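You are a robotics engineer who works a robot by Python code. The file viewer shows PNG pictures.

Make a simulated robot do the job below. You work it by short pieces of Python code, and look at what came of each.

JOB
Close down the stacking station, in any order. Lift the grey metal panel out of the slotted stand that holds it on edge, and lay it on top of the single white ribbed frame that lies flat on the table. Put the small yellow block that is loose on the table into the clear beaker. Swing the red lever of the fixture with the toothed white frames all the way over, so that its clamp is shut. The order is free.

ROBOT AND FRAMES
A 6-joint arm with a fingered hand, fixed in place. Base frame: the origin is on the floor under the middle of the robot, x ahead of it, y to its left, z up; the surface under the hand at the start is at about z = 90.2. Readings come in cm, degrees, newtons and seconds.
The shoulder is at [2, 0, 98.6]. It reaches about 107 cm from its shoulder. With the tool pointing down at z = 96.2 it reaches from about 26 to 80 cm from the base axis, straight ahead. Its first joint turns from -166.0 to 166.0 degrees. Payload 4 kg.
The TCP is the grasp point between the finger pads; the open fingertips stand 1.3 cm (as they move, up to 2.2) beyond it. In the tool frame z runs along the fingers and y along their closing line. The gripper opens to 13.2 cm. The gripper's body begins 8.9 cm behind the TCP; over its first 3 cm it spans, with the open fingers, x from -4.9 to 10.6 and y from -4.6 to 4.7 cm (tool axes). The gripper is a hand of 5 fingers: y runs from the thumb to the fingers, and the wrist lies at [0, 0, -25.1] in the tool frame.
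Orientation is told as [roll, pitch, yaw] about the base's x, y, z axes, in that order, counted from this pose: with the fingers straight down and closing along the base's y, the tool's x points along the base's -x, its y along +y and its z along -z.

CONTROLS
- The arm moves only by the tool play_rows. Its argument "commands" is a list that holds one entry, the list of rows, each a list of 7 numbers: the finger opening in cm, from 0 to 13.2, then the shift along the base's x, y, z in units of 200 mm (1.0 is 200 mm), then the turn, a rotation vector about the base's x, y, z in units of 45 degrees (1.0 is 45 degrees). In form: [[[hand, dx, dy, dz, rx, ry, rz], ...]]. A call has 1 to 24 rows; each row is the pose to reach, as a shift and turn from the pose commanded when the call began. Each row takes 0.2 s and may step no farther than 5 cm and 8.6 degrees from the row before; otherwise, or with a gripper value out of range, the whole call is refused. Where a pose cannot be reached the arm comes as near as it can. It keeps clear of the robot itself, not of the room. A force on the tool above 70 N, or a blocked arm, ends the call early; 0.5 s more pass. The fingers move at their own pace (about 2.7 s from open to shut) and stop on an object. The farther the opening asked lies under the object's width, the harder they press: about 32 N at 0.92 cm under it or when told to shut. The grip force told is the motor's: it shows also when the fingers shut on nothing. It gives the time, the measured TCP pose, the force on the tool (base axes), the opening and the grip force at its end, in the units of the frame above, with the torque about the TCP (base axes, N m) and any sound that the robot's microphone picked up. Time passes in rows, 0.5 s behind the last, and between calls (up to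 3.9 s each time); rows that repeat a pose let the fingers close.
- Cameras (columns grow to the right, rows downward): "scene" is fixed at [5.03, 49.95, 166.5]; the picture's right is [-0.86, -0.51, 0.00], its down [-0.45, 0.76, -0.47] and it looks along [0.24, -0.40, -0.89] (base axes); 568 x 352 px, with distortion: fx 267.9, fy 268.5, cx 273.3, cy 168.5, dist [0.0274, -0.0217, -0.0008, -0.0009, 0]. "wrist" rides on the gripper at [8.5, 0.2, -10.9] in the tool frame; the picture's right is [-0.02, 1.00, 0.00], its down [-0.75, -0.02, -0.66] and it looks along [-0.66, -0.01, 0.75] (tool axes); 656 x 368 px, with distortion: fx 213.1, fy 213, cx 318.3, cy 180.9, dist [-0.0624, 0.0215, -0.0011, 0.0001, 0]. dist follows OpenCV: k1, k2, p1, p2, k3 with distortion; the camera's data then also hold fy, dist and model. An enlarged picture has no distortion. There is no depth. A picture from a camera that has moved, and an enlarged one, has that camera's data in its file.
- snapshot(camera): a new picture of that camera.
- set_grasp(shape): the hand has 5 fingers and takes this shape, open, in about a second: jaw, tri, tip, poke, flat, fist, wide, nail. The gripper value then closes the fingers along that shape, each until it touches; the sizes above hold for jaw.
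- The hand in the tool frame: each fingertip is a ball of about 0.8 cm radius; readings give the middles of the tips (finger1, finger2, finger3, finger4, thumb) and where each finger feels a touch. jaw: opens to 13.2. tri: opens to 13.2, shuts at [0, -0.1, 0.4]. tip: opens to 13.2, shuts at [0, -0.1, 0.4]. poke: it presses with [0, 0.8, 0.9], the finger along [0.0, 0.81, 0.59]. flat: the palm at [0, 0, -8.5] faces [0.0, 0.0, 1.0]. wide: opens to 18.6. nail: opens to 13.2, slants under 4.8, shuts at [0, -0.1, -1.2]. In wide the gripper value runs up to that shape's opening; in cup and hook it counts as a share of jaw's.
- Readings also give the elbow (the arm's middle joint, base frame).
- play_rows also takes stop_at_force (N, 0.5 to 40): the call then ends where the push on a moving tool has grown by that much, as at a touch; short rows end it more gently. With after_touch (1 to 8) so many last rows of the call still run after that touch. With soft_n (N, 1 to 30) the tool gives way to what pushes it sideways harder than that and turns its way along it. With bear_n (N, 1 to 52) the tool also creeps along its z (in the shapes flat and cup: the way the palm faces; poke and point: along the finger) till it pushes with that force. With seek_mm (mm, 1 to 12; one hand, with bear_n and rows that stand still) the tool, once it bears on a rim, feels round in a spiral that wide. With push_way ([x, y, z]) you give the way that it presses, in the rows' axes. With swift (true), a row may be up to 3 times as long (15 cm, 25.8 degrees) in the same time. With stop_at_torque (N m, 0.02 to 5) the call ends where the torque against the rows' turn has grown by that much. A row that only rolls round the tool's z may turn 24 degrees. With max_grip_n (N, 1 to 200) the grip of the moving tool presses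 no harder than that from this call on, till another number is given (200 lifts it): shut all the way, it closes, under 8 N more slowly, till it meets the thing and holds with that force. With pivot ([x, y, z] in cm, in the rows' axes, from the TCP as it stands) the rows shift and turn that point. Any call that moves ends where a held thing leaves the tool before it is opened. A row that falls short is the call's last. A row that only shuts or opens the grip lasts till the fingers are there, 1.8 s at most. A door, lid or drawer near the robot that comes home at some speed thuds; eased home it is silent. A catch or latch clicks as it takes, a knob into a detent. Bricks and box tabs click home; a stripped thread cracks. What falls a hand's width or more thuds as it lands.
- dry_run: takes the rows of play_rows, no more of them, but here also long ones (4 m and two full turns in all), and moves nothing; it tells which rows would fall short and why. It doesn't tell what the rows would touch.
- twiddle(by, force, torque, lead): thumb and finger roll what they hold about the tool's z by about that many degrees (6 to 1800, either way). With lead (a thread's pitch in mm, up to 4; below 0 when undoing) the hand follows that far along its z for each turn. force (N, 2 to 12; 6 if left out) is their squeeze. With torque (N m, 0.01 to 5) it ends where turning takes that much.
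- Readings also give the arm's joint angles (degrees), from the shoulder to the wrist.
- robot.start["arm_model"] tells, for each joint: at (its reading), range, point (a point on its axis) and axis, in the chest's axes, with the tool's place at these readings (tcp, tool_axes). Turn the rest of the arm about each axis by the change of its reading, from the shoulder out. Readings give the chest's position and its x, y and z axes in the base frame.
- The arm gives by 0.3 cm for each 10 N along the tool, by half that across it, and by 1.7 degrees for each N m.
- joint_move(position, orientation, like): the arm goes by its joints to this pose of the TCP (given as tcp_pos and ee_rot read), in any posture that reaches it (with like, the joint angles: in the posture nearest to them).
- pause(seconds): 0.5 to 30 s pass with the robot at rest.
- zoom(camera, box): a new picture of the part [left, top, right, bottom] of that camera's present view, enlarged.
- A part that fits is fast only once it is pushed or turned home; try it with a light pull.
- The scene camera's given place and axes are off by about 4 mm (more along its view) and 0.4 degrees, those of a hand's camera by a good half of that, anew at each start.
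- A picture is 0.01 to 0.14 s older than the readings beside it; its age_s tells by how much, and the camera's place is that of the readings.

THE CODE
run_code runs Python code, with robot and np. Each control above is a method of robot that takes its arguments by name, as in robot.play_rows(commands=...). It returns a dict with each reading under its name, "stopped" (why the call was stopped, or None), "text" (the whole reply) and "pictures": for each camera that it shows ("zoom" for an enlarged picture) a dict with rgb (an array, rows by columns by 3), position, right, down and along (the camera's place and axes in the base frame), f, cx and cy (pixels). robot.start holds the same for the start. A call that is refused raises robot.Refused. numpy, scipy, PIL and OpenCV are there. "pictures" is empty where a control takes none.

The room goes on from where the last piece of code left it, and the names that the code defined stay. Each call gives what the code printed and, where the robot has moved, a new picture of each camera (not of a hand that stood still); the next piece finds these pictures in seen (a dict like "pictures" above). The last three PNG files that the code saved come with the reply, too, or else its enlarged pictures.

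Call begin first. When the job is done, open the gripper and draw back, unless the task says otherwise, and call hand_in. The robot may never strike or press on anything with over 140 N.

Request:
begin()

```text
The code runs in /workdir/runs/start0.
time_s: 0.0
tcp_pos: [51.63, 7.77, 119.73]
ee_rot: [-0.1, 0.0, -0.1]
contact_force: [0.7, 0.1, 0.4]
ft_torque: [-0.01, 0.0, 0.03]
width: 13.19
grasp_force: 0.0
shape: jaw
fingertips: [[3.51, 7.48, 0.48], [1.25, 7.3, 0.51], [-1.17, 7.39, 0.47], [-3.52, 7.49, 0.52], [-0.02, -7.63, 0.38]]
joint angles: [-8.9, 13.4, 0.0, 78.2, 0.0, 88.4, -81.1]
elbow: [16.15, 2.29, 141.77]
chest position: [-0.06, -0.0, 98.54]
chest axes: [[1.0, 0.0, 0.0], [0.0, 1.0, 0.0], [0.0, 0.0, 1.0]]
at 0 s; pictures: scene, wrist
```

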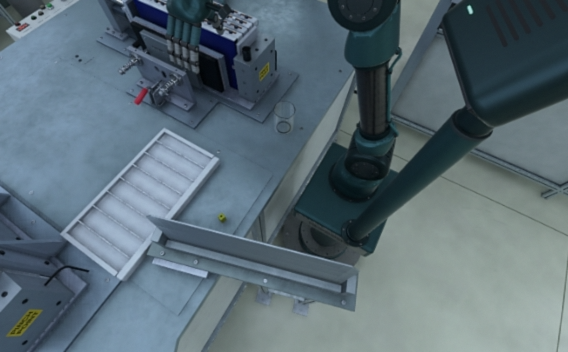

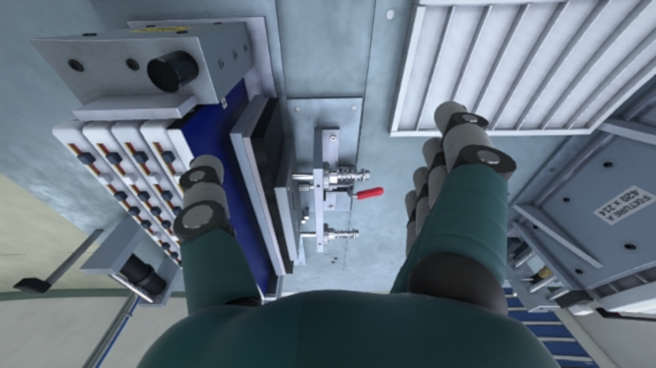

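```python
import json, time
print(robot.start.keys())
print(robot.start['arm_model'])
for k,v in robot.start['pictures'].items():
    print(k, {a:b for a,b in v.items() if a!='rgb'})
z1=robot.zoom(camera='scene', box=[90,0,320,145])
z2=robot.zoom(camera='scene', box=[130,180,380,335])
z3=robot.zoom(camera='scene', box=[40,110,290,300])
print({a:b for a,b in z1['pictures']['zoom'].items() if a!='rgb'}, z1['pictures']['zoom']['rgb'].shape)
```

```text
dict_keys(['stopped', 'text', 'time_s', 'tcp_pos', 'ee_rot', 'contact_force', 'ft_torque', 'width', 'grasp_force', 'shape', 'fingertips', 'joint angles', 'elbow', 'chest position', 'chest axes', 'pictures', 'arm_model'])
{'at': [-8.9, 13.41, 0.0, 78.2, -0.05, 88.39, -81.06], 'range': [[-164.0, 164.0], [-84.0, 118.0], [0.0, 0.0], [2.0, 147.0], [-84.0, 84.0], [-115.0, 115.0], [-172.0, 172.0]], 'point': [[2.0, 0.0, -17.61], [2.0, 0.0, 0.0], [5.13, 0.49, 13.27], [16.3, 2.24, 43.3], [43.39, 6.48, 46.56], [51.69, 7.78, 46.33], [51.69, 7.78, 39.33]], 'axis': [[0.0, 0.0, -1.0], [-0.1546, 0.988, 0.0], [0.0, 0.0, 0.0], [-0.1546, 0.988, 0.0], [-0.0278, -0.0043, -0.9996], [-0.1554, 0.9879, 0.0], [0.0, 0.0, -1.0]], 'slides': [False, False, False, False, False, False, False], 'tcp': [51.69, 7.78, 21.19], 'tool_axes': [[-1.0, 0.0, 0.0], [0.0, 1.0, 0.0], [0.0, 0.0, -1.0]]}
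scene {'position': array([  5.03,  49.95, 166.5 ]), 'right': array([-0.8592, -0.5117,  0.    ]), 'down': array([-0.453 ,  0.7607, -0.465 ]), 'along': array([ 0.2379, -0.3995, -0.8853]), 'f': 267.9, 'cx': 273.3, 'cy': 168.5, 'fy': 268.5, 'dist': array([ 0.0274, -0.0217, -0.0008, -0.0009,  0.    ]), 'model': 'radial', 'age_s': 0.114}
wrist {'position': array([ 43.21,   7.93, 130.81]), 'right': array([2.110e-02, 9.998e-01, 8.000e-04]), 'down': array([ 0.7522, -0.0164,  0.6587]), 'along': array([ 0.6585, -0.0132, -0.7525]), 'f': 213.1, 'cx': 318.3, 'cy': 180.9, 'fy': 213.0, 'dist': array([-0.0624,  0.0215, -0.0011,  0.0001,  0.    ]), 'model': 'radial', 'age_s': 0.127}
{'position': array([  5.03,  49.95, 166.5 ]), 'right': array([-0.8592, -0.5117,  0.    ]), 'down': array([-0.453 ,  0.7607, -0.465 ]), 'along': array([ 0.2379, -0.3995, -0.8853]), 'f': 655.0, 'cx': 448.7, 'cy': 407.4, 'age_s': 0.114} (351, 568, 3)
at 0 s; pictures: 002_zoom.png, 003_zoom.png, 004_zoom.png
```

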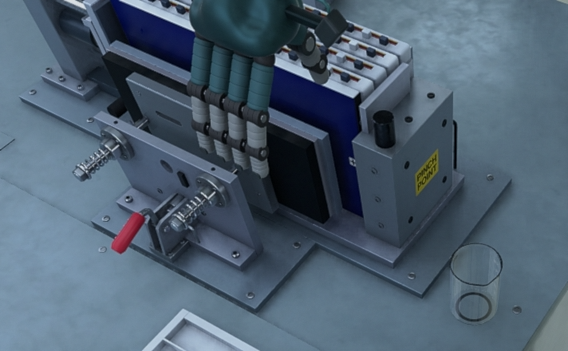

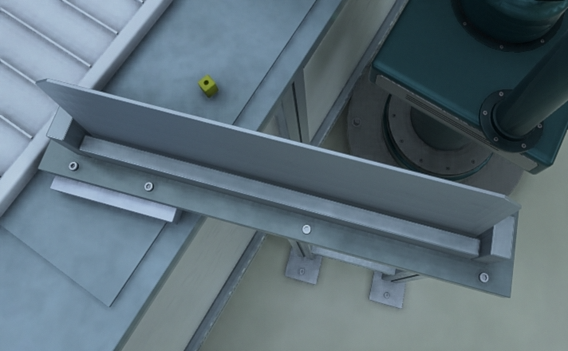

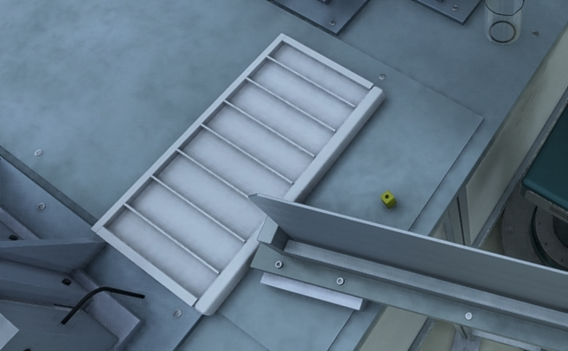

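```python
import cv2
from PIL import Image, ImageDraw
from scipy.spatial.transform import Rotation as Rot
np.set_printoptions(precision=2, suppress=True, linewidth=150)
def ray(p,u,v):
    if 'dist' in p and p.get('dist') is not None:
        K=np.array([[p['f'],0,p['cx']],[0,p.get('fy',p['f']),p['cy']],[0,0,1]])
        xy=cv2.undistortPointsIter(np.array([[[u,v]]],float),K,np.array(p['dist'],float),None,None,(3,50,1e-8))[0,0]
    else:
        xy=[(u-p['cx'])/p['f'],(v-p['cy'])/p.get('fy',p['f'])]
    d=np.array(p['along'])+xy[0]*np.array(p['right'])+xy[1]*np.array(p['down'])
    return np.array(p['position'],float),d/np.linalg.norm(d)
def onz(p,u,v,z):
    o,d=ray(p,u,v); return o+d*(z-o[2])/d[2]
def proj(p,X):
    X=np.atleast_2d(X)-np.array(p['position'])
    x=X@np.array(p['right']);y=X@np.array(p['down']);z=X@np.array(p['along'])
    x=x/z;y=y/z
    if 'dist' in p and p.get('dist') is not None:
        k1,k2,p1,p2,k3=p['dist'];r2=x*x+y*y;s=1+k1*r2+k2*r2*r2+k3*r2**3
        x,y=x*s+2*p1*x*y+p2*(r2+2*x*x), y*s+p1*(r2+2*y*y)+2*p2*x*y
    return np.stack([p['cx']+p['f']*x,p['cy']+p.get('fy',p['f'])*y],1)
def tri(*obs):
    A=np.zeros((3,3));b=np.zeros(3);rs=[]
    for p,u,v in obs:
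        o,d=ray(p,u,v);M=np.eye(3)-np.outer(d,d);A+=M;b+=M@o;rs.append((o,M))
    X=np.linalg.solve(A,b)
    return X,np.array([np.linalg.norm(M@(X-o)) for o,M in rs])
def show(p,name,scale=2,pts=None,grid=False,box=None):
    im=Image.fromarray(p['rgb'])
    if box is None: box=(0,0,im.width,im.height)
    im=im.crop(box); im=im.resize((int(im.width*scale),int(im.height*scale)),Image.BICUBIC)
    d=ImageDraw.Draw(im)
    if pts is not None:
        for i,q in enumerate(proj(p,np.array(pts))):
            x,y=(q[0]+.5-box[0])*scale,(q[1]+.5-box[1])*scale
            d.ellipse([x-2,y-2,x+2,y+2],outline=(255,0,255)); d.text((x+3,y+3),str(i),fill=(255,255,0))
    im.save(name)
def Z(cam,box):
    return robot.zoom(camera=cam,box=list(box))['pictures']['zoom']
S0=robot.start['pictures']['scene'];W0=robot.start['pictures']['wrist']
za=z1['pictures']['zoom'];zb=z2['pictures']['zoom'];zc=z3['pictures']['zoom']
w1=Z('wrist',[260,110,420,270])
w2=Z('wrist',[360,0,656,166])
s4=Z('scene',[110,45,215,130])
for p in (w1,w2,s4): print(p['rgb'].shape,p['f'],p['cx'],p['cy'])
print('block',onz(zc,388,200,91))
print('beaker',onz(za,473,307,90.3))
for uv in [(282,34),(383,91),(208,314),(92,228)]: print(onz(zc,*uv,92))
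```

```text
(373, 656, 3) 486.1 276.7 164.5
(373, 656, 3) 456.7 -84.8 404.0
(351, 568, 3) 1114.5 740.9 508.9
block [29.83 37.44 91.  ]
beaker [30.82 -0.14 90.3 ]
[64.65 22.04 92.  ]
[41.61 22.32 92.  ]
[41.39 63.66 92.  ]
[65.12 63.86 92.  ]
at 0 s; pictures: 005_zoom.png, 006_zoom.png, 007_zoom.png
```

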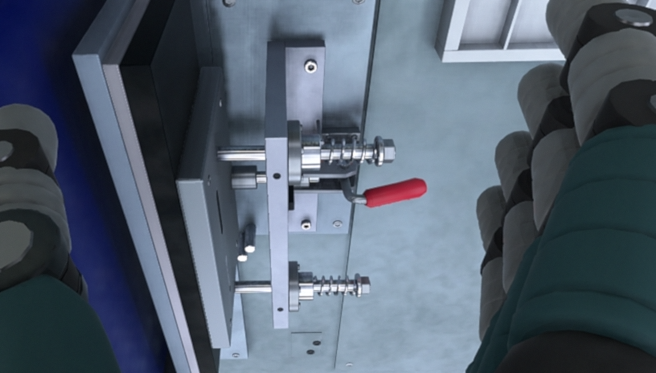

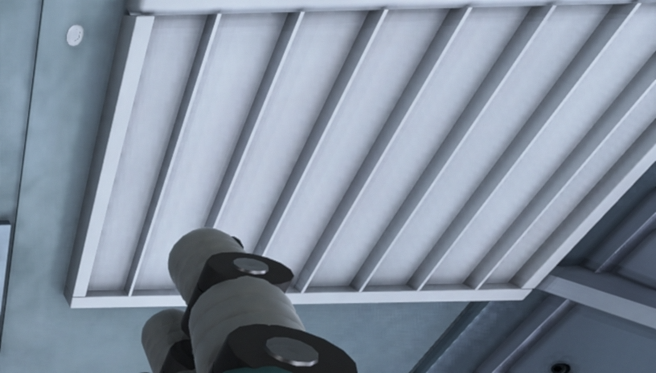

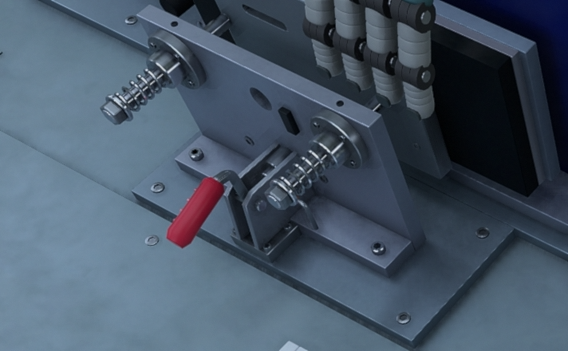

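```python
print('red tip',tri((w1,424,186),(s4,176,238)))
print('red base',tri((w1,366,198),(s4,215,184)))
print('rod near end',tri((w1,394,151),(s4,276,200)))
print('rod far end',tri((w1,369,286),(s4,110,113)))
print('plate hole near',tri((w1,277,176),(s4,340,103)))
print('plate hole far',tri((w1,280,309),(s4,174,23)))
print('foot screw near',tri((w1,311,67),(s4,379,247)))
print('foot screw far',tri((w1,306,225),(s4,196,154)))
print('frame corner',tri((w2,72,307),(zc,282,34)))
print('frame corner2',tri((w2,527,298),(zc,92,228)))
print('table screw',tri((w2,75,35),(zc,382,77)))
R0=np.diag([-1.,1,-1])
def Rof(rpy): return Rot.from_euler('xyz',rpy,degrees=True).as_matrix()@R0
def rpyof(R): return Rot.from_matrix(R@R0.T).as_euler('xyz',degrees=True)
class St: pass
st=St(); st.r=robot.start; st.p=np.array(robot.start['tcp_pos'],float); st.R=Rof(robot.start['ee_rot']); st.g=13.2
def rep(r):
    print('t',r.get('time_s'),'pos',r['tcp_pos'],'rot',r['ee_rot'],'F',r['contact_force'],'T',r['ft_torque'],'w',r['width'],'gf',r['grasp_force'],'stop',r['stopped'])
    print('   J',r['joint angles'], {k:v for k,v in r.items() if k not in ('stopped', 'text', 'time_s', 'tcp_pos', 'ee_rot', 'contact_force', 'ft_torque', 'width', 'grasp_force', 'shape', 'fingertips', 'joint angles', 'elbow', 'chest position', 'chest axes', 'pictures')})
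def sync(r):
    st.r=r; st.p=np.array(r['tcp_pos'],float); st.R=Rof(r['ee_rot'])
def mkrows(poses,p0,Rr):
    return [[float(g)]+list(map(float,(np.array(p)-p0)/20))+list(map(float,Rot.from_matrix(R@Rr.T).as_rotvec(degrees=True)/45)) for p,R,g in poses]
def interp(p0,Ra,p1,Rb,g,step=3.0,astep=6.0):
    rv=Rot.from_matrix(Rb@Ra.T).as_rotvec()
    n=int(max(1,np.ceil(np.linalg.norm(np.array(p1)-p0)/step),np.ceil(np.degrees(np.linalg.norm(rv))/astep)))
    return [(p0+(np.array(p1)-p0)*i/n,Rot.from_rotvec(rv*i/n).as_matrix()@Ra,g) for i in range(1,n+1)]
def play(poses,quiet=False,**kw):
    r=None
    while poses:
        ch,poses=poses[:24],poses[24:]
        r=robot.play_rows(commands=[mkrows(ch,st.p,st.R)],**kw)
        st.r=r; st.g=ch[-1][2]
        err=np.linalg.norm(np.array(r['tcp_pos'])-ch[-1][0])
        if r['stopped'] or err>1.5 or 'soft_n' in kw or 'bear_n' in kw:
            sync(r); print('!! stopped',r['stopped'],'err',round(err,2)); 
            if r['stopped'] or err>1.5: break
        else:
            st.p=np.array(ch[-1][0],float); st.R=ch[-1][1]
    if not quiet: rep(r)
    return r
def go(p=None,R=None,g=None,step=3.0,astep=6.0,hold=0,**kw):
    p=st.p if p is None else np.array(p,float)
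    R=st.R if R is None else (Rof(R) if np.ndim(R)==1 else R)
    g=st.g if g is None else g
    ps=interp(st.p,st.R,p,R,g,step,astep); ps+= [ps[-1]]*hold
    return play(ps,**kw)
def dry(targets):
    ps=[(np.array(p,float),Rof(R) if np.ndim(R)==1 else R,st.g) for p,R in targets]
    r=robot.dry_run(commands=[mkrows(ps,st.p,st.R)]); print(r['text']); return r
def snap(c): return robot.snapshot(camera=c)['pictures'][c]
AM=robot.start['arm_model']
def fk(q):
    T=np.eye(4); pts=[]
    for i in range(7):
        a=np.array(AM['axis'][i]);p=np.array(AM['point'][i])
        pts.append(T[:3,:3]@p+T[:3,3]+[-0.06,0,98.54])
        if np.linalg.norm(a)<.1: continue
        M=np.eye(4);M[:3,:3]=Rot.from_rotvec(a/np.linalg.norm(a)*np.radians(q[i]-AM['at'][i])).as_matrix();M[:3,3]=p-M[:3,:3]@p
        T=T@M
    return T[:3,:3]@np.array(AM['tcp'])+T[:3,3]+[-0.06,0,98.54], T[:3,:3]@np.array(AM['tool_axes']).T, np.array(pts)
print(fk(robot.start['joint angles']))
from scipy.optimize import least_squares
def ik(p,R,q0=None):
    R=Rof(R) if np.ndim(R)==1 else R
    q0=np.array(st.r['joint angles'] if q0 is None else q0,float); idx=[0,1,3,4,5,6]
    def f(x):
        q=q0.copy();q[idx]=x;P,Q,_=fk(q)
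        return np.r_[P-p,Rot.from_matrix(Q@R.T).as_rotvec()*30]
    lo=np.array(AM['range'])[idx,0];hi=np.array(AM['range'])[idx,1]
    s=least_squares(f,np.clip(q0[idx],lo+.1,hi-.1),bounds=(lo,hi));q=q0.copy();q[idx]=s.x
    return q,np.linalg.norm(s.fun)
```

```text
red tip (array([74.81, 21.04, 97.9 ]), array([0.13, 0.13]))
red base (array([75.34, 15.57, 98.76]), array([0.18, 0.18]))
rod near end (array([ 66.54,  16.27, 102.42]), array([0.26, 0.26]))
rod far end (array([ 83.71,  16.18, 102.66]), array([0.13, 0.13]))
plate hole near (array([ 66.68,   7.45, 104.86]), array([0.25, 0.25]))
plate hole far (array([ 83.8 ,   7.44, 105.04]), array([0.14, 0.14]))
foot screw near (array([65.13, 10.48, 92.14]), array([0.31, 0.31]))
foot screw far (array([85.98, 10.5 , 92.43]), array([0.24, 0.24]))
frame corner (array([64.72, 22.18, 92.34]), array([0.28, 0.28]))
frame corner2 (array([64.63, 63.74, 92.78]), array([0.11, 0.11]))
table screw (array([44.95, 19.13, 89.32]), array([0.16, 0.16]))
(array([ 51.62,   7.77, 119.74]), array([[-1.,  0.,  0.],
       [ 0.,  1., -0.],
       [-0., -0., -1.]]), array([[  1.94,   0.  ,  80.93],
       [  1.94,   0.  ,  98.54],
       [  5.07,   0.49, 111.81],
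       [ 16.23,   2.24, 141.84],
       [ 43.32,   6.48, 145.11],
       [ 51.62,   7.77, 144.88],
       [ 51.62,   7.77, 137.88]]))
at 0 s; pictures: none, as the robot has not moved
```

```python
go([60,17,115],[0,0,0])
Wa=snap('wrist')
c=proj(Wa,[75,13,96])[0];print(c)
w3=Z('wrist',[int(c[0]-70),int(c[1]-45),int(c[0]+70),int(c[1]+45)])
s5=Z('scene',[125,70,185,120])
```

```text
t 1.6 pos [59.98, 17.01, 115.18] rot [-0.1, 0.1, -0.1] F [0.3, -0.2, -0.4] T [0.0, -0.01, 0.02] w 13.19 gf 0.0 stop None
   J [-16.5, 27.7, 0.0, 63.5, 0.8, 88.9, -74.3] {"joints allow a turn about the tool's z of": [280.0, -130.0]}
[297.51 169.46]
at 2 s; pictures: scene, wrist, 010_zoom.png, 011_zoom.png
```

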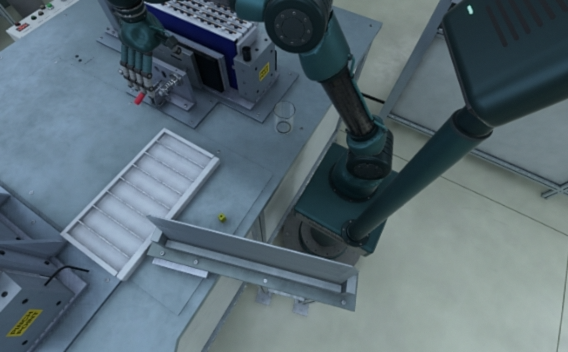

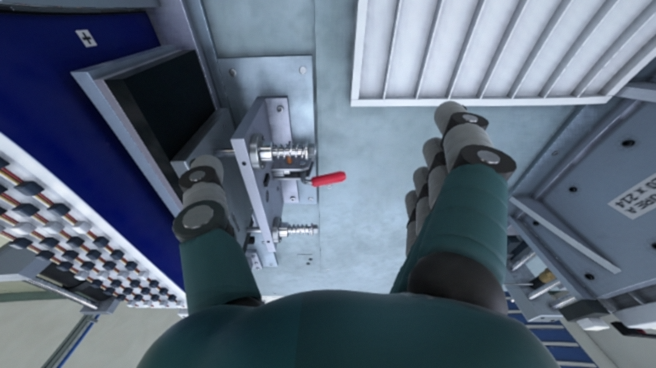

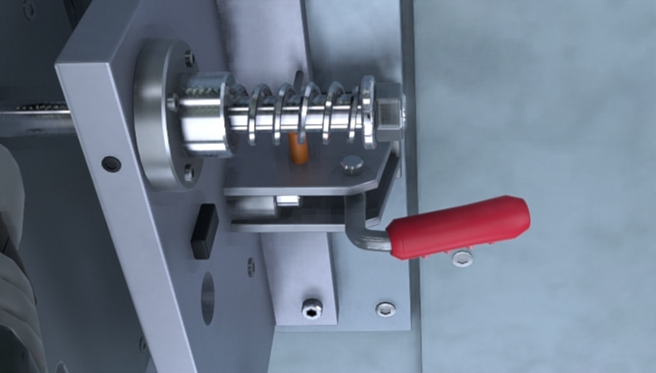

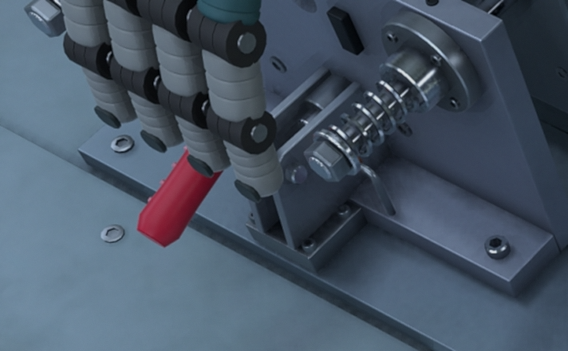

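```python
go([66,27,115],[0,0,-60])
go([69,27,109],[0,0,-75])
Wb=snap('wrist')
c=proj(Wb,[73,13,96])[0];print(c)
w4=Z('wrist',[int(c[0]-70),int(c[1]-45),int(c[0]+70),int(c[1]+45)])
s5=Z('scene',[125,70,185,120])
```

```text
t 4.0 pos [65.98, 26.82, 115.06] rot [0.0, 0.0, -60.2] F [-0.3, -0.3, 0.5] T [0.05, 0.0, 0.01] w 13.19 gf 0.0 stop None
   J [-22.8, 47.4, 0.0, 26.5, 0.0, 106.1, -7.1] {"joints allow a turn about the tool's z of": [180.0, -160.0]}
t 5.1 pos [69.07, 26.93, 108.96] rot [0.2, 0.1, -75.2] F [-0.6, 0.5, -0.7] T [0.0, 0.02, 0.02] w 13.19 gf 0.2 stop None
   J [-22.0, 50.6, 0.0, 29.9, 0.8, 99.3, 6.3] {"joints allow a turn about the tool's z of": [160.0, -180.0]}
[321.07 190.94]
at 5 s; pictures: scene, wrist, 016_zoom.png, 017_zoom.png
```

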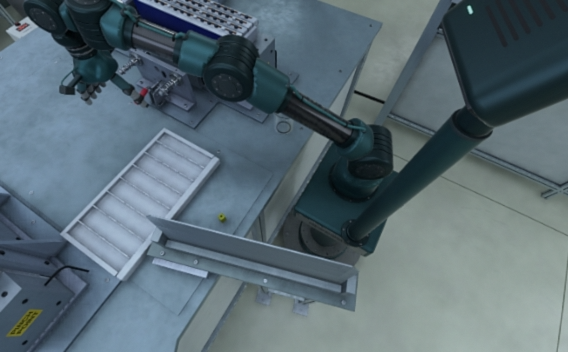

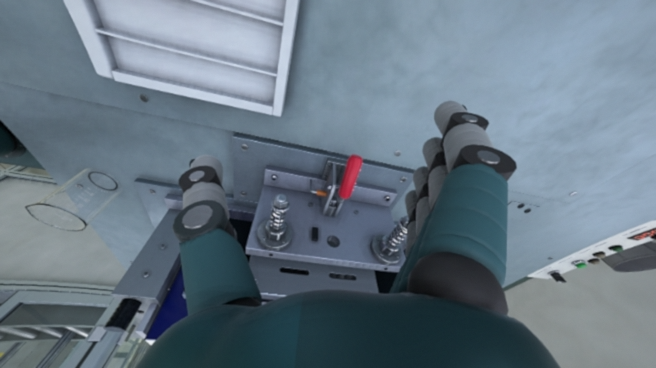

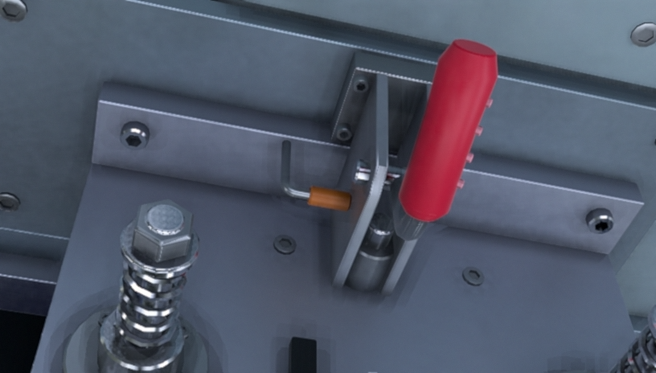

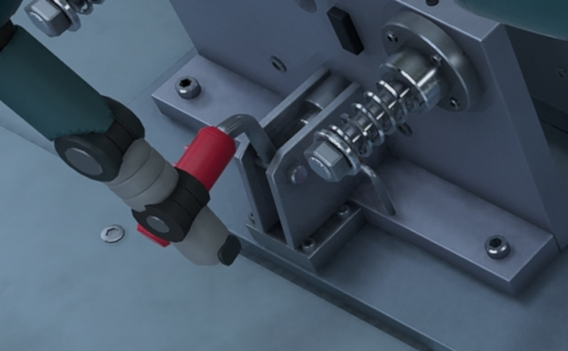

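```python
print('pivot near',tri((w3,352,164),(s5,297,174),(w4,361,175)))
print('pivot near w only',tri((w3,352,164),(w4,361,175)))
print('red tip',tri((w3,528,214),(w4,474,47),(w1,424,186)))
print('red base',tri((w3,391,239),(w4,423,212),(w1,366,198)))
print('orange in',tri((w3,299,163),(w4,351,202)))
print('key end',tri((w3,299,72),(w4,287,142),(s5,392,212)))
print('black top',tri((w3,200,248),(s5,336,10)))
print('rod end',tri((w3,404,112),(w4,165,216),(s5,320,165)))
print('far screw',tri((w3,312,311),(w4,601,222),(s5,187,86)))
print('near screw',tri((w4,134,135),(s5,497,245),(w1,311,67)))
print('table screw',tri((w3,462,258),(w4,645,33),(s5,112,234)))
w5=Z('wrist',[300,140,380,230])
show(w3,'a.png',2,box=(150,40,600,340))
```

```text
pivot near (array([74.01, 13.73, 95.4 ]), array([0.2 , 0.29, 0.24]))
pivot near w only (array([73.99, 13.88, 95.73]), array([0.12, 0.12]))
red tip (array([75.53, 21.37, 97.37]), array([0.13, 0.1 , 0.07]))
red base (array([75.54, 15.58, 98.91]), array([0.11, 0.18, 0.07]))
orange in (array([74.35, 11.51, 94.9 ]), array([0.02, 0.02]))
key end (array([71.64, 11.28, 91.51]), array([0.2 , 0.1 , 0.22]))
black top (array([ 72.12,   8.91, 102.75]), array([0.19, 0.19]))
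rod end (array([ 67.09,  16.27, 101.88]), array([0.24, 0.06, 0.27]))
far screw (array([86.34, 10.51, 92.23]), array([0.21, 0.14, 0.32]))
near screw (array([65.28, 10.47, 91.98]), array([0.03, 0.29, 0.27]))
table screw (array([84.94, 18.97, 89.68]), array([0.13, 0.16, 0.23]))
at 5 s; pictures: a.png
```

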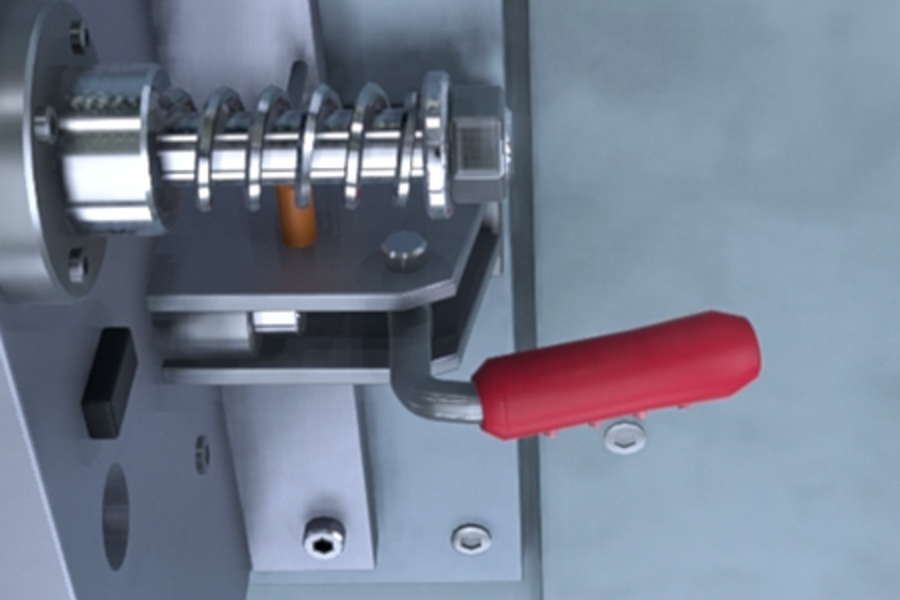

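```python
go([62,30,118],[0,0,-75])
go([50,30,122],[0,0,-60])
ims=[]
for sh in ['tip','poke','nail']:
    r=robot.set_grasp(shape=sh); print(r['text']); 
    s=snap('scene'); c=proj(s,np.array(r['tcp_pos'])+[0,0,6])[0]
    zz=Z('scene',[max(0,int(c[0]-70)),max(0,int(c[1]-60)),int(c[0]+70),int(c[1]+60)])
    w=snap('wrist')
    a=Image.fromarray(zz['rgb']);b=Image.fromarray(w['rgb'])
    im=Image.new('RGB',(a.width+b.width,max(a.height,b.height)));im.paste(a,(0,0));im.paste(b,(a.width,0));im.save(f'sh_{sh}.png')
```

```text
t 6.4 pos [61.86, 30.26, 117.83] rot [0.3, 0.1, -75.1] F [0.1, 0.8, 0.1] T [-0.02, 0.0, 0.0] w 13.19 gf 0.1 stop None
   J [-26.8, 42.1, 0.0, 32.4, 0.1, 105.1, 11.7] {"joints allow a turn about the tool's z of": [160.0, -180.0]}
t 7.9 pos [50.0, 29.8, 121.99] rot [0.4, -0.2, -60.1] F [-0.4, -0.3, -1.1] T [0.0, 0.0, 0.02] w 13.19 gf 0.0 stop None
   J [-31.8, 22.7, 0.0, 60.7, -0.7, 96.2, 2.6] {"joints allow a turn about the tool's z of": [170.0, -170.0]}
time_s: 8.8
tcp_pos: [50.01, 29.82, 121.99]
ee_rot: [0.2, 0.0, -60.1]
contact_force: [0.2, 0.9, -0.1]
ft_torque: [-0.02, 0.04, 0.01]
width: 13.2
grasp_force: 0.1
shape: tip
fingertips: [[3.49, 10.06, -1.03], [1.25, 7.3, 0.51], [-1.17, 7.39, 0.47], [-3.46, 10.04, -0.99], [-0.02, -7.63, 0.38]]
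joint angles: [-31.9, 22.8, 0.0, 60.5, -0.4, 96.4, 2.3]
elbow: [19.88, 11.43, 139.04]
chest position: [-0.06, -0.0, 98.54]
chest axes: [[1.0, 0.0, 0.0], [0.0, 1.0, 0.0], [0.0, 0.0, 1.0]]
time_s: 10.4
tcp_pos: [50.02, 29.82, 122.0]
ee_rot: [0.2, 0.0, -60.1]
contact_force: [-0.3, -0.2, 1.2]
ft_torque: [0.0, 0.0, 0.02]
width: 0.01
grasp_force: 0.0
shape: poke
fingertips: [[3.48, 0.95, -2.88], [1.16, 2.18, -1.41], [-1.2, 2.28, -1.49], [-3.53, 0.89, -2.87], [0.01, 2.61, -1.39]]
joint angles: [-31.9, 22.8, 0.0, 60.5, -0.4, 96.4, 2.3]
elbow: [19.88, 11.43, 139.04]
chest position: [-0.06, -0.0, 98.54]
chest axes: [[1.0, 0.0, 0.0], [0.0, 1.0, 0.0], [0.0, 0.0, 1.0]]
time_s: 11.3
tcp_pos: [50.02, 29.82, 121.99]
ee_rot: [0.2, 0.0, -60.1]
contact_force: [-0.2, 0.1, 0.3]
ft_torque: [-0.02, 0.0, 0.03]
width: 13.08
grasp_force: 0.1
shape: nail
fingertips: [[3.51, 9.63, -0.72], [1.22, 7.04, 0.61], [-1.16, 7.02, 0.58], [-3.49, 9.45, -0.75], [0.06, -6.53, 0.86]]
joint angles: [-31.9, 22.8, 0.0, 60.5, -0.4, 96.4, 2.3]
elbow: [19.88, 11.43, 139.04]
chest position: [-0.06, -0.0, 98.54]
chest axes: [[1.0, 0.0, 0.0], [0.0, 1.0, 0.0], [0.0, 0.0, 1.0]]
at 11 s; pictures: scene, wrist, sh_tip.png, sh_poke.png, sh_nail.png
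```

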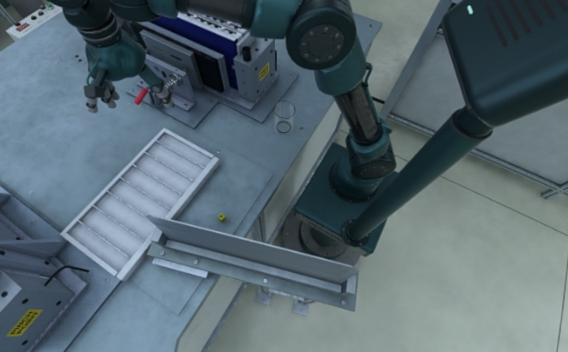

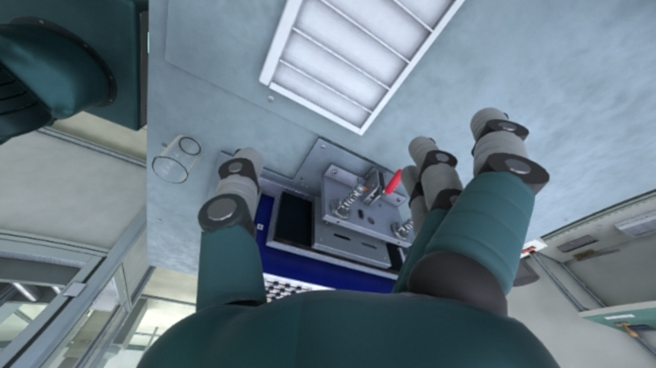

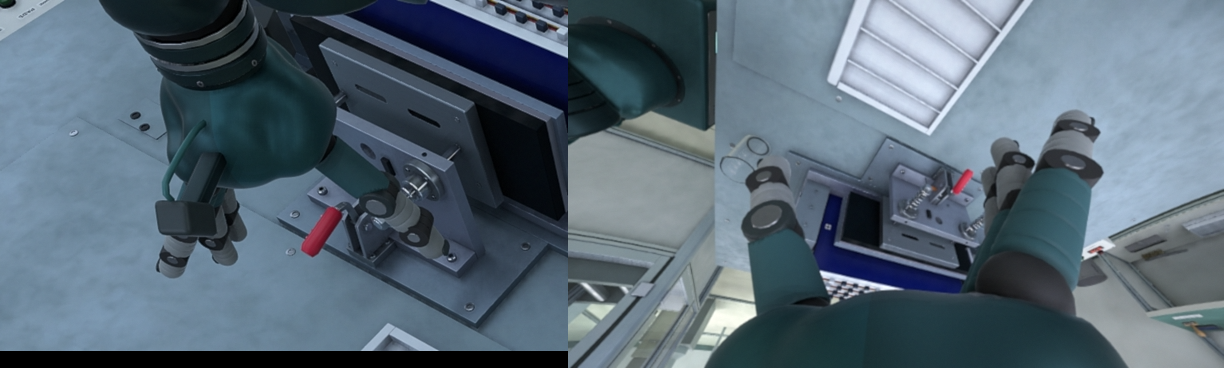

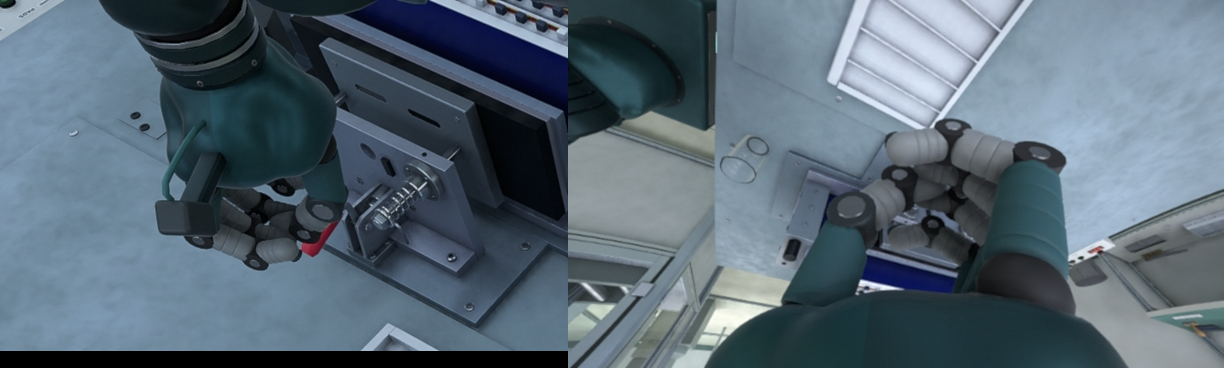

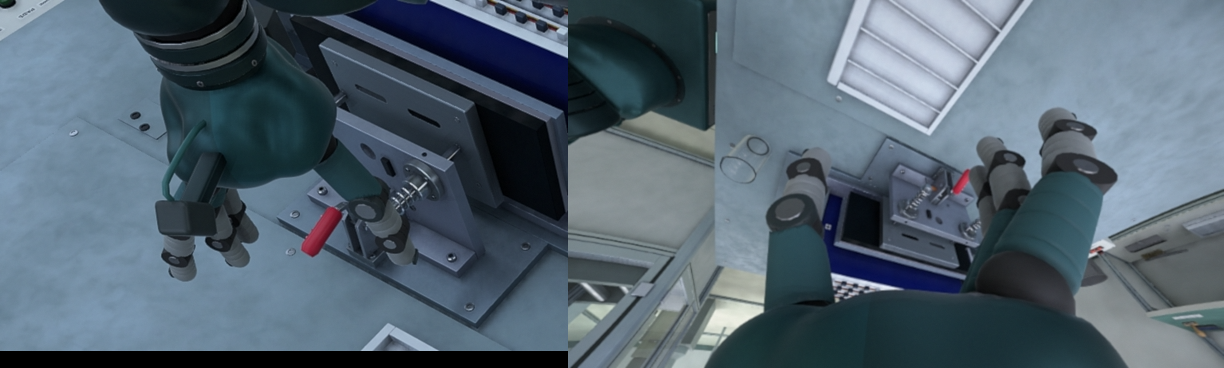

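```python
for g in [6,4,2.6,1.5,0]:
    r=go(g=g,hold=1,quiet=True); print('nail',g,r['width'],r['fingertips'])
r=robot.set_grasp(shape='tip'); st.g=13.2
for g in [6,4,2,0]:
    r=go(g=g,hold=1,quiet=True); print('tip',g,r['width'],r['fingertips'])
r=robot.set_grasp(shape='jaw'); st.g=13.2
for g in [6,4,2,0.3]:
    r=go(g=g,hold=1,quiet=True); print('jaw',g,r['width'],r['fingertips'])
r=go(g=13.2,hold=1)
print(ik([35,25,125],[0,0,90]),ik([35,25,125],[0,0,120]))
```

```text
nail 6 5.96 [[3.5, 10.09, -1.05], [1.19, 3.75, -0.24], [-1.19, 3.84, -0.3], [-3.49, 9.79, -0.76], [0.04, -3.84, -0.54]]
nail 4 4.08 [[3.5, 10.09, -1.05], [1.18, 2.79, -1.12], [-1.21, 2.84, -1.17], [-3.47, 10.32, -1.3], [0.0, -3.15, -1.29]]
nail 2.6 2.61 [[3.51, 9.95, -1.02], [1.22, 2.1, -1.1], [-1.2, 2.15, -1.1], [-3.49, 10.17, -1.06], [0.0, -2.41, -1.33]]
nail 1.5 1.45 [[3.6, 10.33, -1.29], [1.3, 1.59, -1.07], [-1.24, 1.62, -1.09], [-3.49, 10.17, -1.06], [0.01, -1.83, -1.23]]
nail 0 0.02 [[3.53, 9.5, -0.58], [1.25, -0.02, -1.26], [-1.2, -0.09, -1.27], [-3.53, 9.5, -0.61], [-0.03, -0.35, -1.63]]
tip 6 6.09 [[3.41, 10.27, -1.27], [1.17, 3.69, 0.48], [-1.21, 3.73, 0.46], [-3.46, 9.91, -0.91], [0.02, -4.23, 0.27]]
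tip 4 3.97 [[3.51, 10.2, -1.18], [1.22, 2.85, 0.51], [-1.21, 2.78, 0.52], [-3.46, 9.91, -0.91], [0.06, -2.94, 0.39]]
tip 2 2.05 [[3.6, 9.99, -0.97], [1.21, 1.77, 0.36], [-1.22, 1.75, 0.47], [-3.55, 9.71, -0.72], [0.05, -2.03, 0.35]]
tip 0 0.01 [[3.55, 9.62, -0.69], [1.16, -0.03, 0.3], [-1.14, -0.03, 0.27], [-3.52, 9.39, -0.41], [0.03, -0.4, 0.11]]
jaw 6 5.94 [[3.47, 3.78, 0.49], [1.21, 3.64, 0.5], [-1.21, 3.66, 0.43], [-3.5, 3.78, 0.48], [0.06, -4.0, 0.2]]
jaw 4 3.93 [[3.46, 2.84, 0.54], [1.2, 2.81, 0.5], [-1.13, 2.87, 0.58], [-3.55, 2.84, 0.54], [0.01, -2.91, 0.27]]
jaw 2 2.03 [[3.54, 1.77, 0.46], [1.12, 1.68, 0.43], [-1.17, 1.64, 0.6], [-3.53, 1.81, 0.46], [0.01, -1.85, 0.23]]
jaw 0.3 0.28 [[3.46, 0.89, 0.58], [1.18, 0.86, 0.43], [-1.19, 0.96, 0.49], [-3.49, 0.85, 0.54], [-0.01, -0.91, 0.17]]
t 39.0 pos [50.01, 29.82, 121.99] rot [0.2, 0.0, -60.1] F [-0.3, 0.3, -0.2] T [0.01, -0.01, -0.04] w 13.13 gf 0.0 stop None
   J [-31.9, 22.8, 0.0, 60.5, -0.4, 96.4, 2.3] {'mean force': [0.08, 0.09, -0.06], "joints allow a turn about the tool's z of": [170.0, -170.0]}
(array([ -37.11,    2.56,    0.  ,   83.71,    0.02,   93.73, -142.92]), np.float64(8.550055751579909e-12)) (array([-40.02,   2.77,   0.  ,  83.67,  17.96,  93.37, 172.  ]), np.float64(0.5947696582931854))
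at 39 s; pictures: scene, wrist
```

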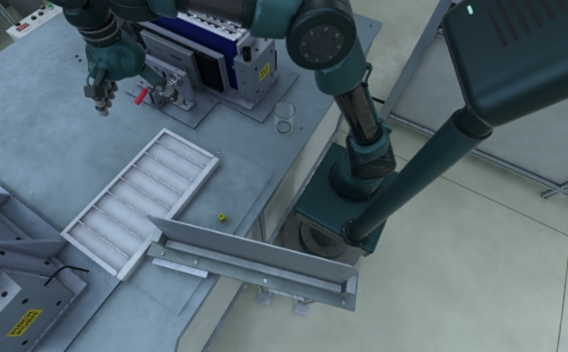

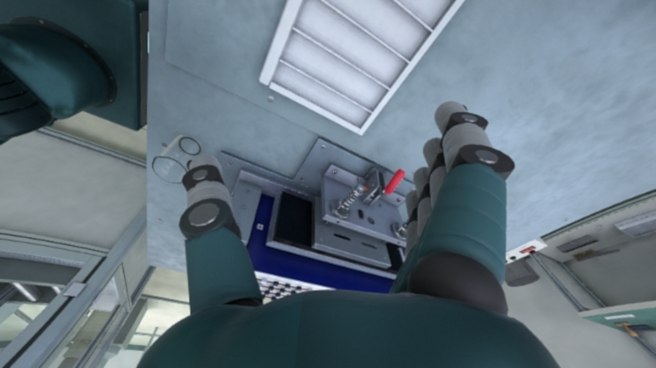

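```python
for z in (105,113,120): print(z,onz(zb,46,79,z),onz(zb,508,196,z))
go([42,22,130],[0,0,20])
go([35,28,130],[0,0,90])
Wc=snap('wrist'); show(Wc,'a.png',2)
```

```text
105 [ 40.17  47.69 105.  ] [ -5.7   33.82 105.  ]
113 [ 35.6   47.98 113.  ] [ -4.3   35.92 113.  ]
120 [ 31.6   48.24 120.  ] [ -3.08  37.76 120.  ]
t 42.2 pos [42.18, 22.03, 130.03] rot [-0.1, -0.2, 20.1] F [-0.1, -0.5, -0.4] T [-0.02, 0.0, -0.05] w 13.13 gf 0.0 stop None
   J [-28.6, 10.1, 0.0, 66.0, -0.5, 103.7, -80.9] {"joints allow a turn about the tool's z of": [250.0, -90.0]}
t 45.1 pos [35.03, 28.03, 130.03] rot [0.3, -0.1, 90.1] F [-0.1, 0.5, 0.0] T [0.0, 0.04, -0.01] w 13.13 gf 0.1 stop None
   J [-40.5, 7.0, 0.0, 70.0, 1.2, 103.1, -140.8] {"joints allow a turn about the tool's z of": [310.0, -30.0]}
at 45 s; pictures: scene, wrist, a.png
```

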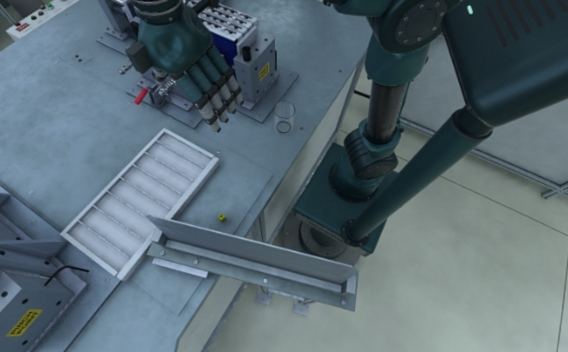

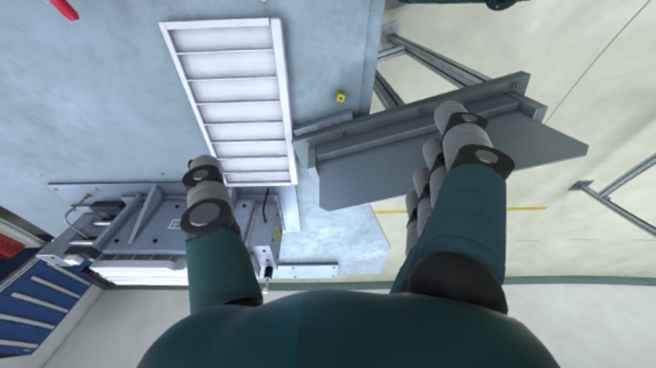

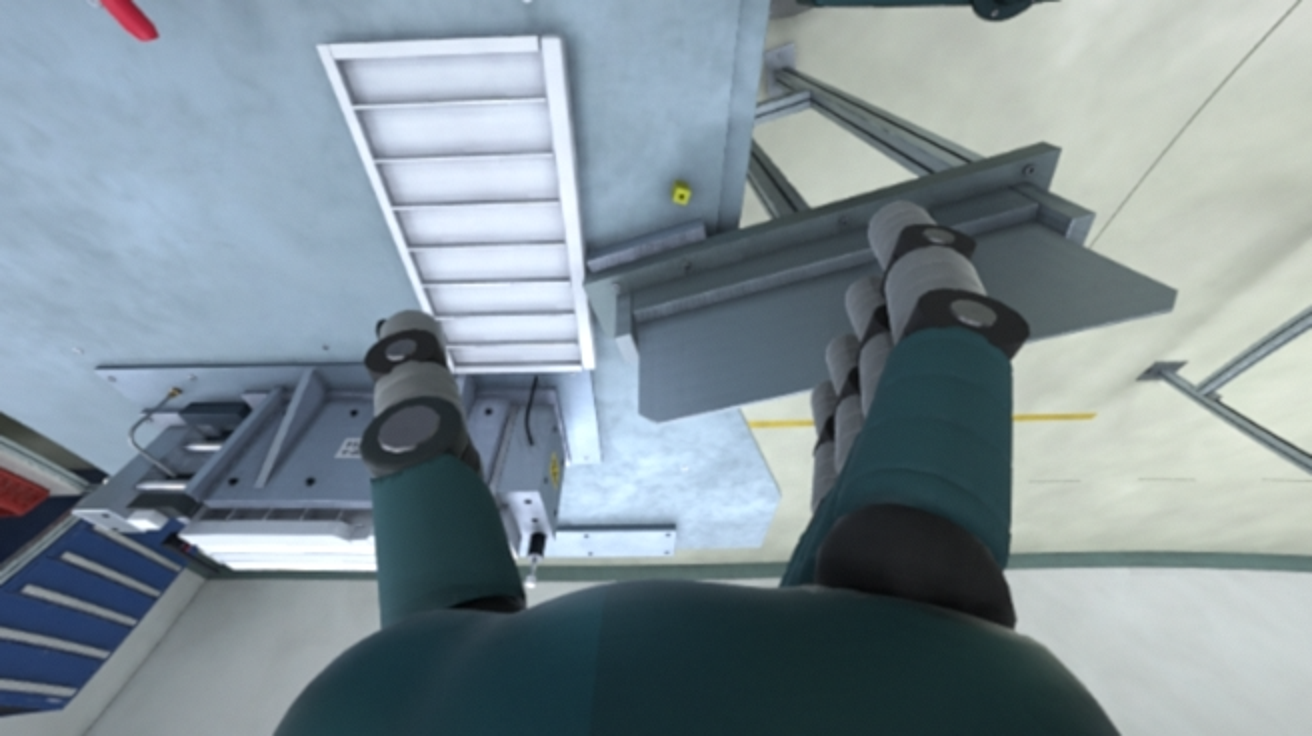

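```python
wc1=Z('wrist',[275,80,415,220])
wc2=Z('wrist',[480,55,620,175])
wc3=Z('wrist',[140,5,320,200])
def pair(ps,name,scale=1):
    ims=[Image.fromarray(p['rgb']) for p in ps]
    im=Image.new('RGB',(max(i.width for i in ims),sum(i.height for i in ims)));y=0
    for i in ims: im.paste(i,(0,y));y+=i.height
    im.save(name)
print([p['rgb'].shape for p in (wc1,wc2,wc3)])
```

```text
[(373, 656, 3), (373, 656, 3), (373, 656, 3)]
at 45 s; pictures: 056_zoom.png, 057_zoom.png, 058_zoom.png
```

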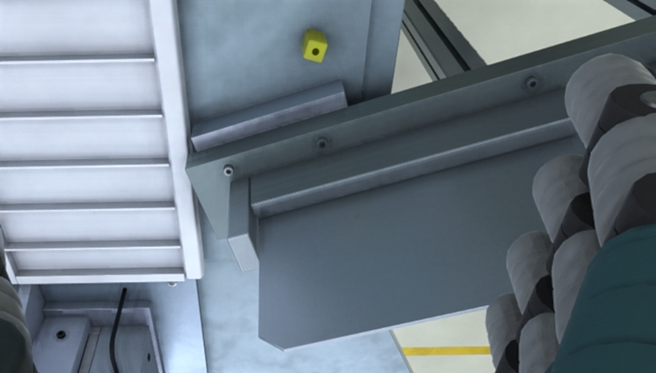

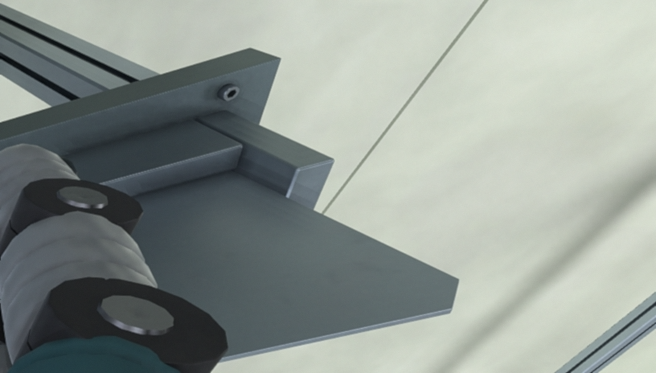

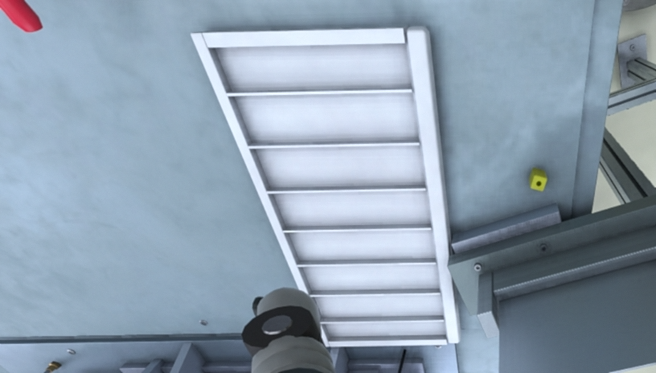

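```python
sp1=Z('scene',[135,200,240,280])
sp2=Z('scene',[295,245,390,320])
sbk=Z('scene',[255,92,315,142])
print([p['rgb'].shape for p in (sp1,sp2,sbk)])
```

```text
[(351, 568, 3), (351, 568, 3), (351, 568, 3)]
at 45 s; pictures: 059_zoom.png, 060_zoom.png, 061_zoom.png
```

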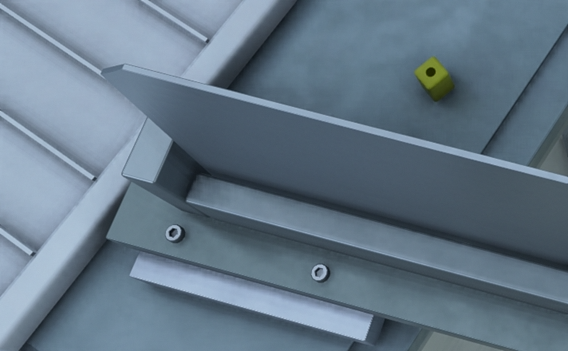

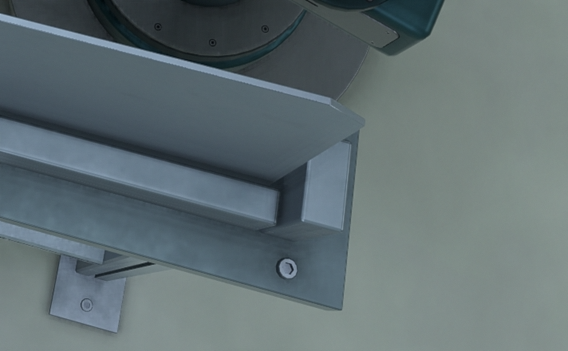

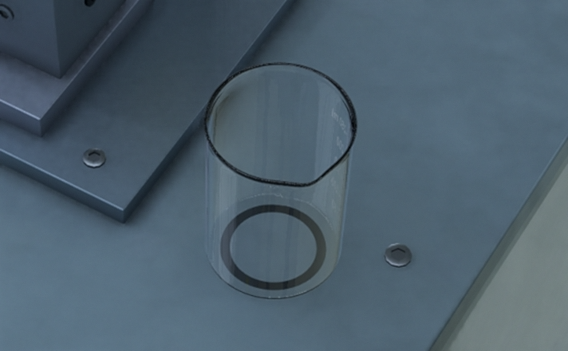

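```python
PA=tri((wc1,283,350),(sp1,125,66));print('top A',PA)
PA2=tri((wc1,259,336),(sp1,102,72));print('side A',PA2)
PB=tri((wc2,452,312),(sp2,331,100));print('top B',PB)
PB2=tri((wc2,459,280),(sp2,364,122));print('side B',PB2)
d=PA[0]-PB[0];print(np.linalg.norm(d),np.degrees(np.arctan2(d[1],d[0])),np.linalg.norm(PA2[0]-PB2[0]))
print('block top',tri((wc1,315.5,52),(sp1,431,72)))
print('frame c1',tri((wc3,192,34),(zc,282,34),(w2,72,307)))
print('frame c2',tri((wc3,428,28),(zc,381,88)))
print('frame c3',tri((wc3,459,343),(zc,208,313)))
print('frame c4',tri((wc3,326,346),(zc,92,228),(w2,527,298)))
Wd=seen['wrist']
for z in (96,97,98,99): print(z,onz(sbk,280,123,z),np.linalg.norm(onz(sbk,205,123,z)-onz(sbk,356,123,z)))
print(onz(sbk,273,247,90.2),np.linalg.norm(onz(sbk,207,247,90.2)-onz(sbk,340,247,90.2)))
print('rail top near A', onz(wc1,255,204,97),onz(wc1,255,204,99))
```

```text
top A (array([ 33.51,  48.11, 116.6 ]), array([0.12, 0.12]))
side A (array([ 35.16,  48.76, 114.8 ]), array([0.05, 0.05]))
top B (array([ -3.48,  36.97, 116.68]), array([0.04, 0.04]))
side B (array([ -5.25,  36.51, 114.74]), array([0.09, 0.09]))
38.631808133061625 16.76437111895583 42.23277135632784
block top (array([29.9 , 37.31, 92.26]), array([0.05, 0.05]))
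frame c1 (array([64.78, 22.12, 92.34]), array([0.15, 0.32, 0.26]))
frame c2 (array([41.74, 22.1 , 92.63]), array([0.25, 0.25]))
frame c3 (array([41.78, 63.7 , 92.02]), array([0.3, 0.3]))
frame c4 (array([64.55, 63.7 , 92.71]), array([0.21, 0.02, 0.21]))
96 [32.15 -2.92 96.  ] 7.1912078539703606
97 [31.76 -2.17 97.  ] 7.089204905687087
98 [31.38 -1.42 98.  ] 6.9872019574038315
99 [30.99 -0.67 99.  ] 6.88519900912056
[30.79 -0.27 90.2 ] 6.598081856090062
rail top near A [35.46 49.9  97.  ] [35.44 48.52 99.  ]
at 45 s; pictures: none, as the robot has not moved
```

```python
r=robot.set_grasp(shape='tip'); st.g=13.2
go([33,27,120],[0,0,100],g=4.0)
go([32,29,106],[0,0,100],g=4.0,hold=1)
We=snap('wrist')
c=proj(We,[29.9,37.3,91.5])[0];print(c)
wb1=Z('wrist',[int(c[0]-40),int(c[1]-25),int(c[0]+40),int(c[1]+25)])
sb1=Z('scene',[200,200,250,235])
```

```text
t 47.4 pos [33.22, 26.99, 120.05] rot [0.0, 0.2, 100.1] F [-0.2, -0.3, 0.4] T [0.04, -0.04, -0.02] w 7.23 gf 0.1 stop None
   J [-41.0, 1.8, 0.0, 92.6, 0.7, 85.6, -149.8] {"joints allow a turn about the tool's z of": [320.0, -30.0]}
t 49.3 pos [32.06, 28.9, 106.06] rot [-0.1, 0.2, 100.1] F [-0.2, 0.4, 0.6] T [0.0, 0.02, 0.04] w 4.1 gf 0.1 stop None
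   J [-43.9, 4.9, 0.0, 111.5, 0.2, 63.5, -146.4] {"joints allow a turn about the tool's z of": [310.0, -20.0]}
[324.64 154.1 ]
at 49 s; pictures: scene, wrist, 066_zoom.png, 067_zoom.png
```

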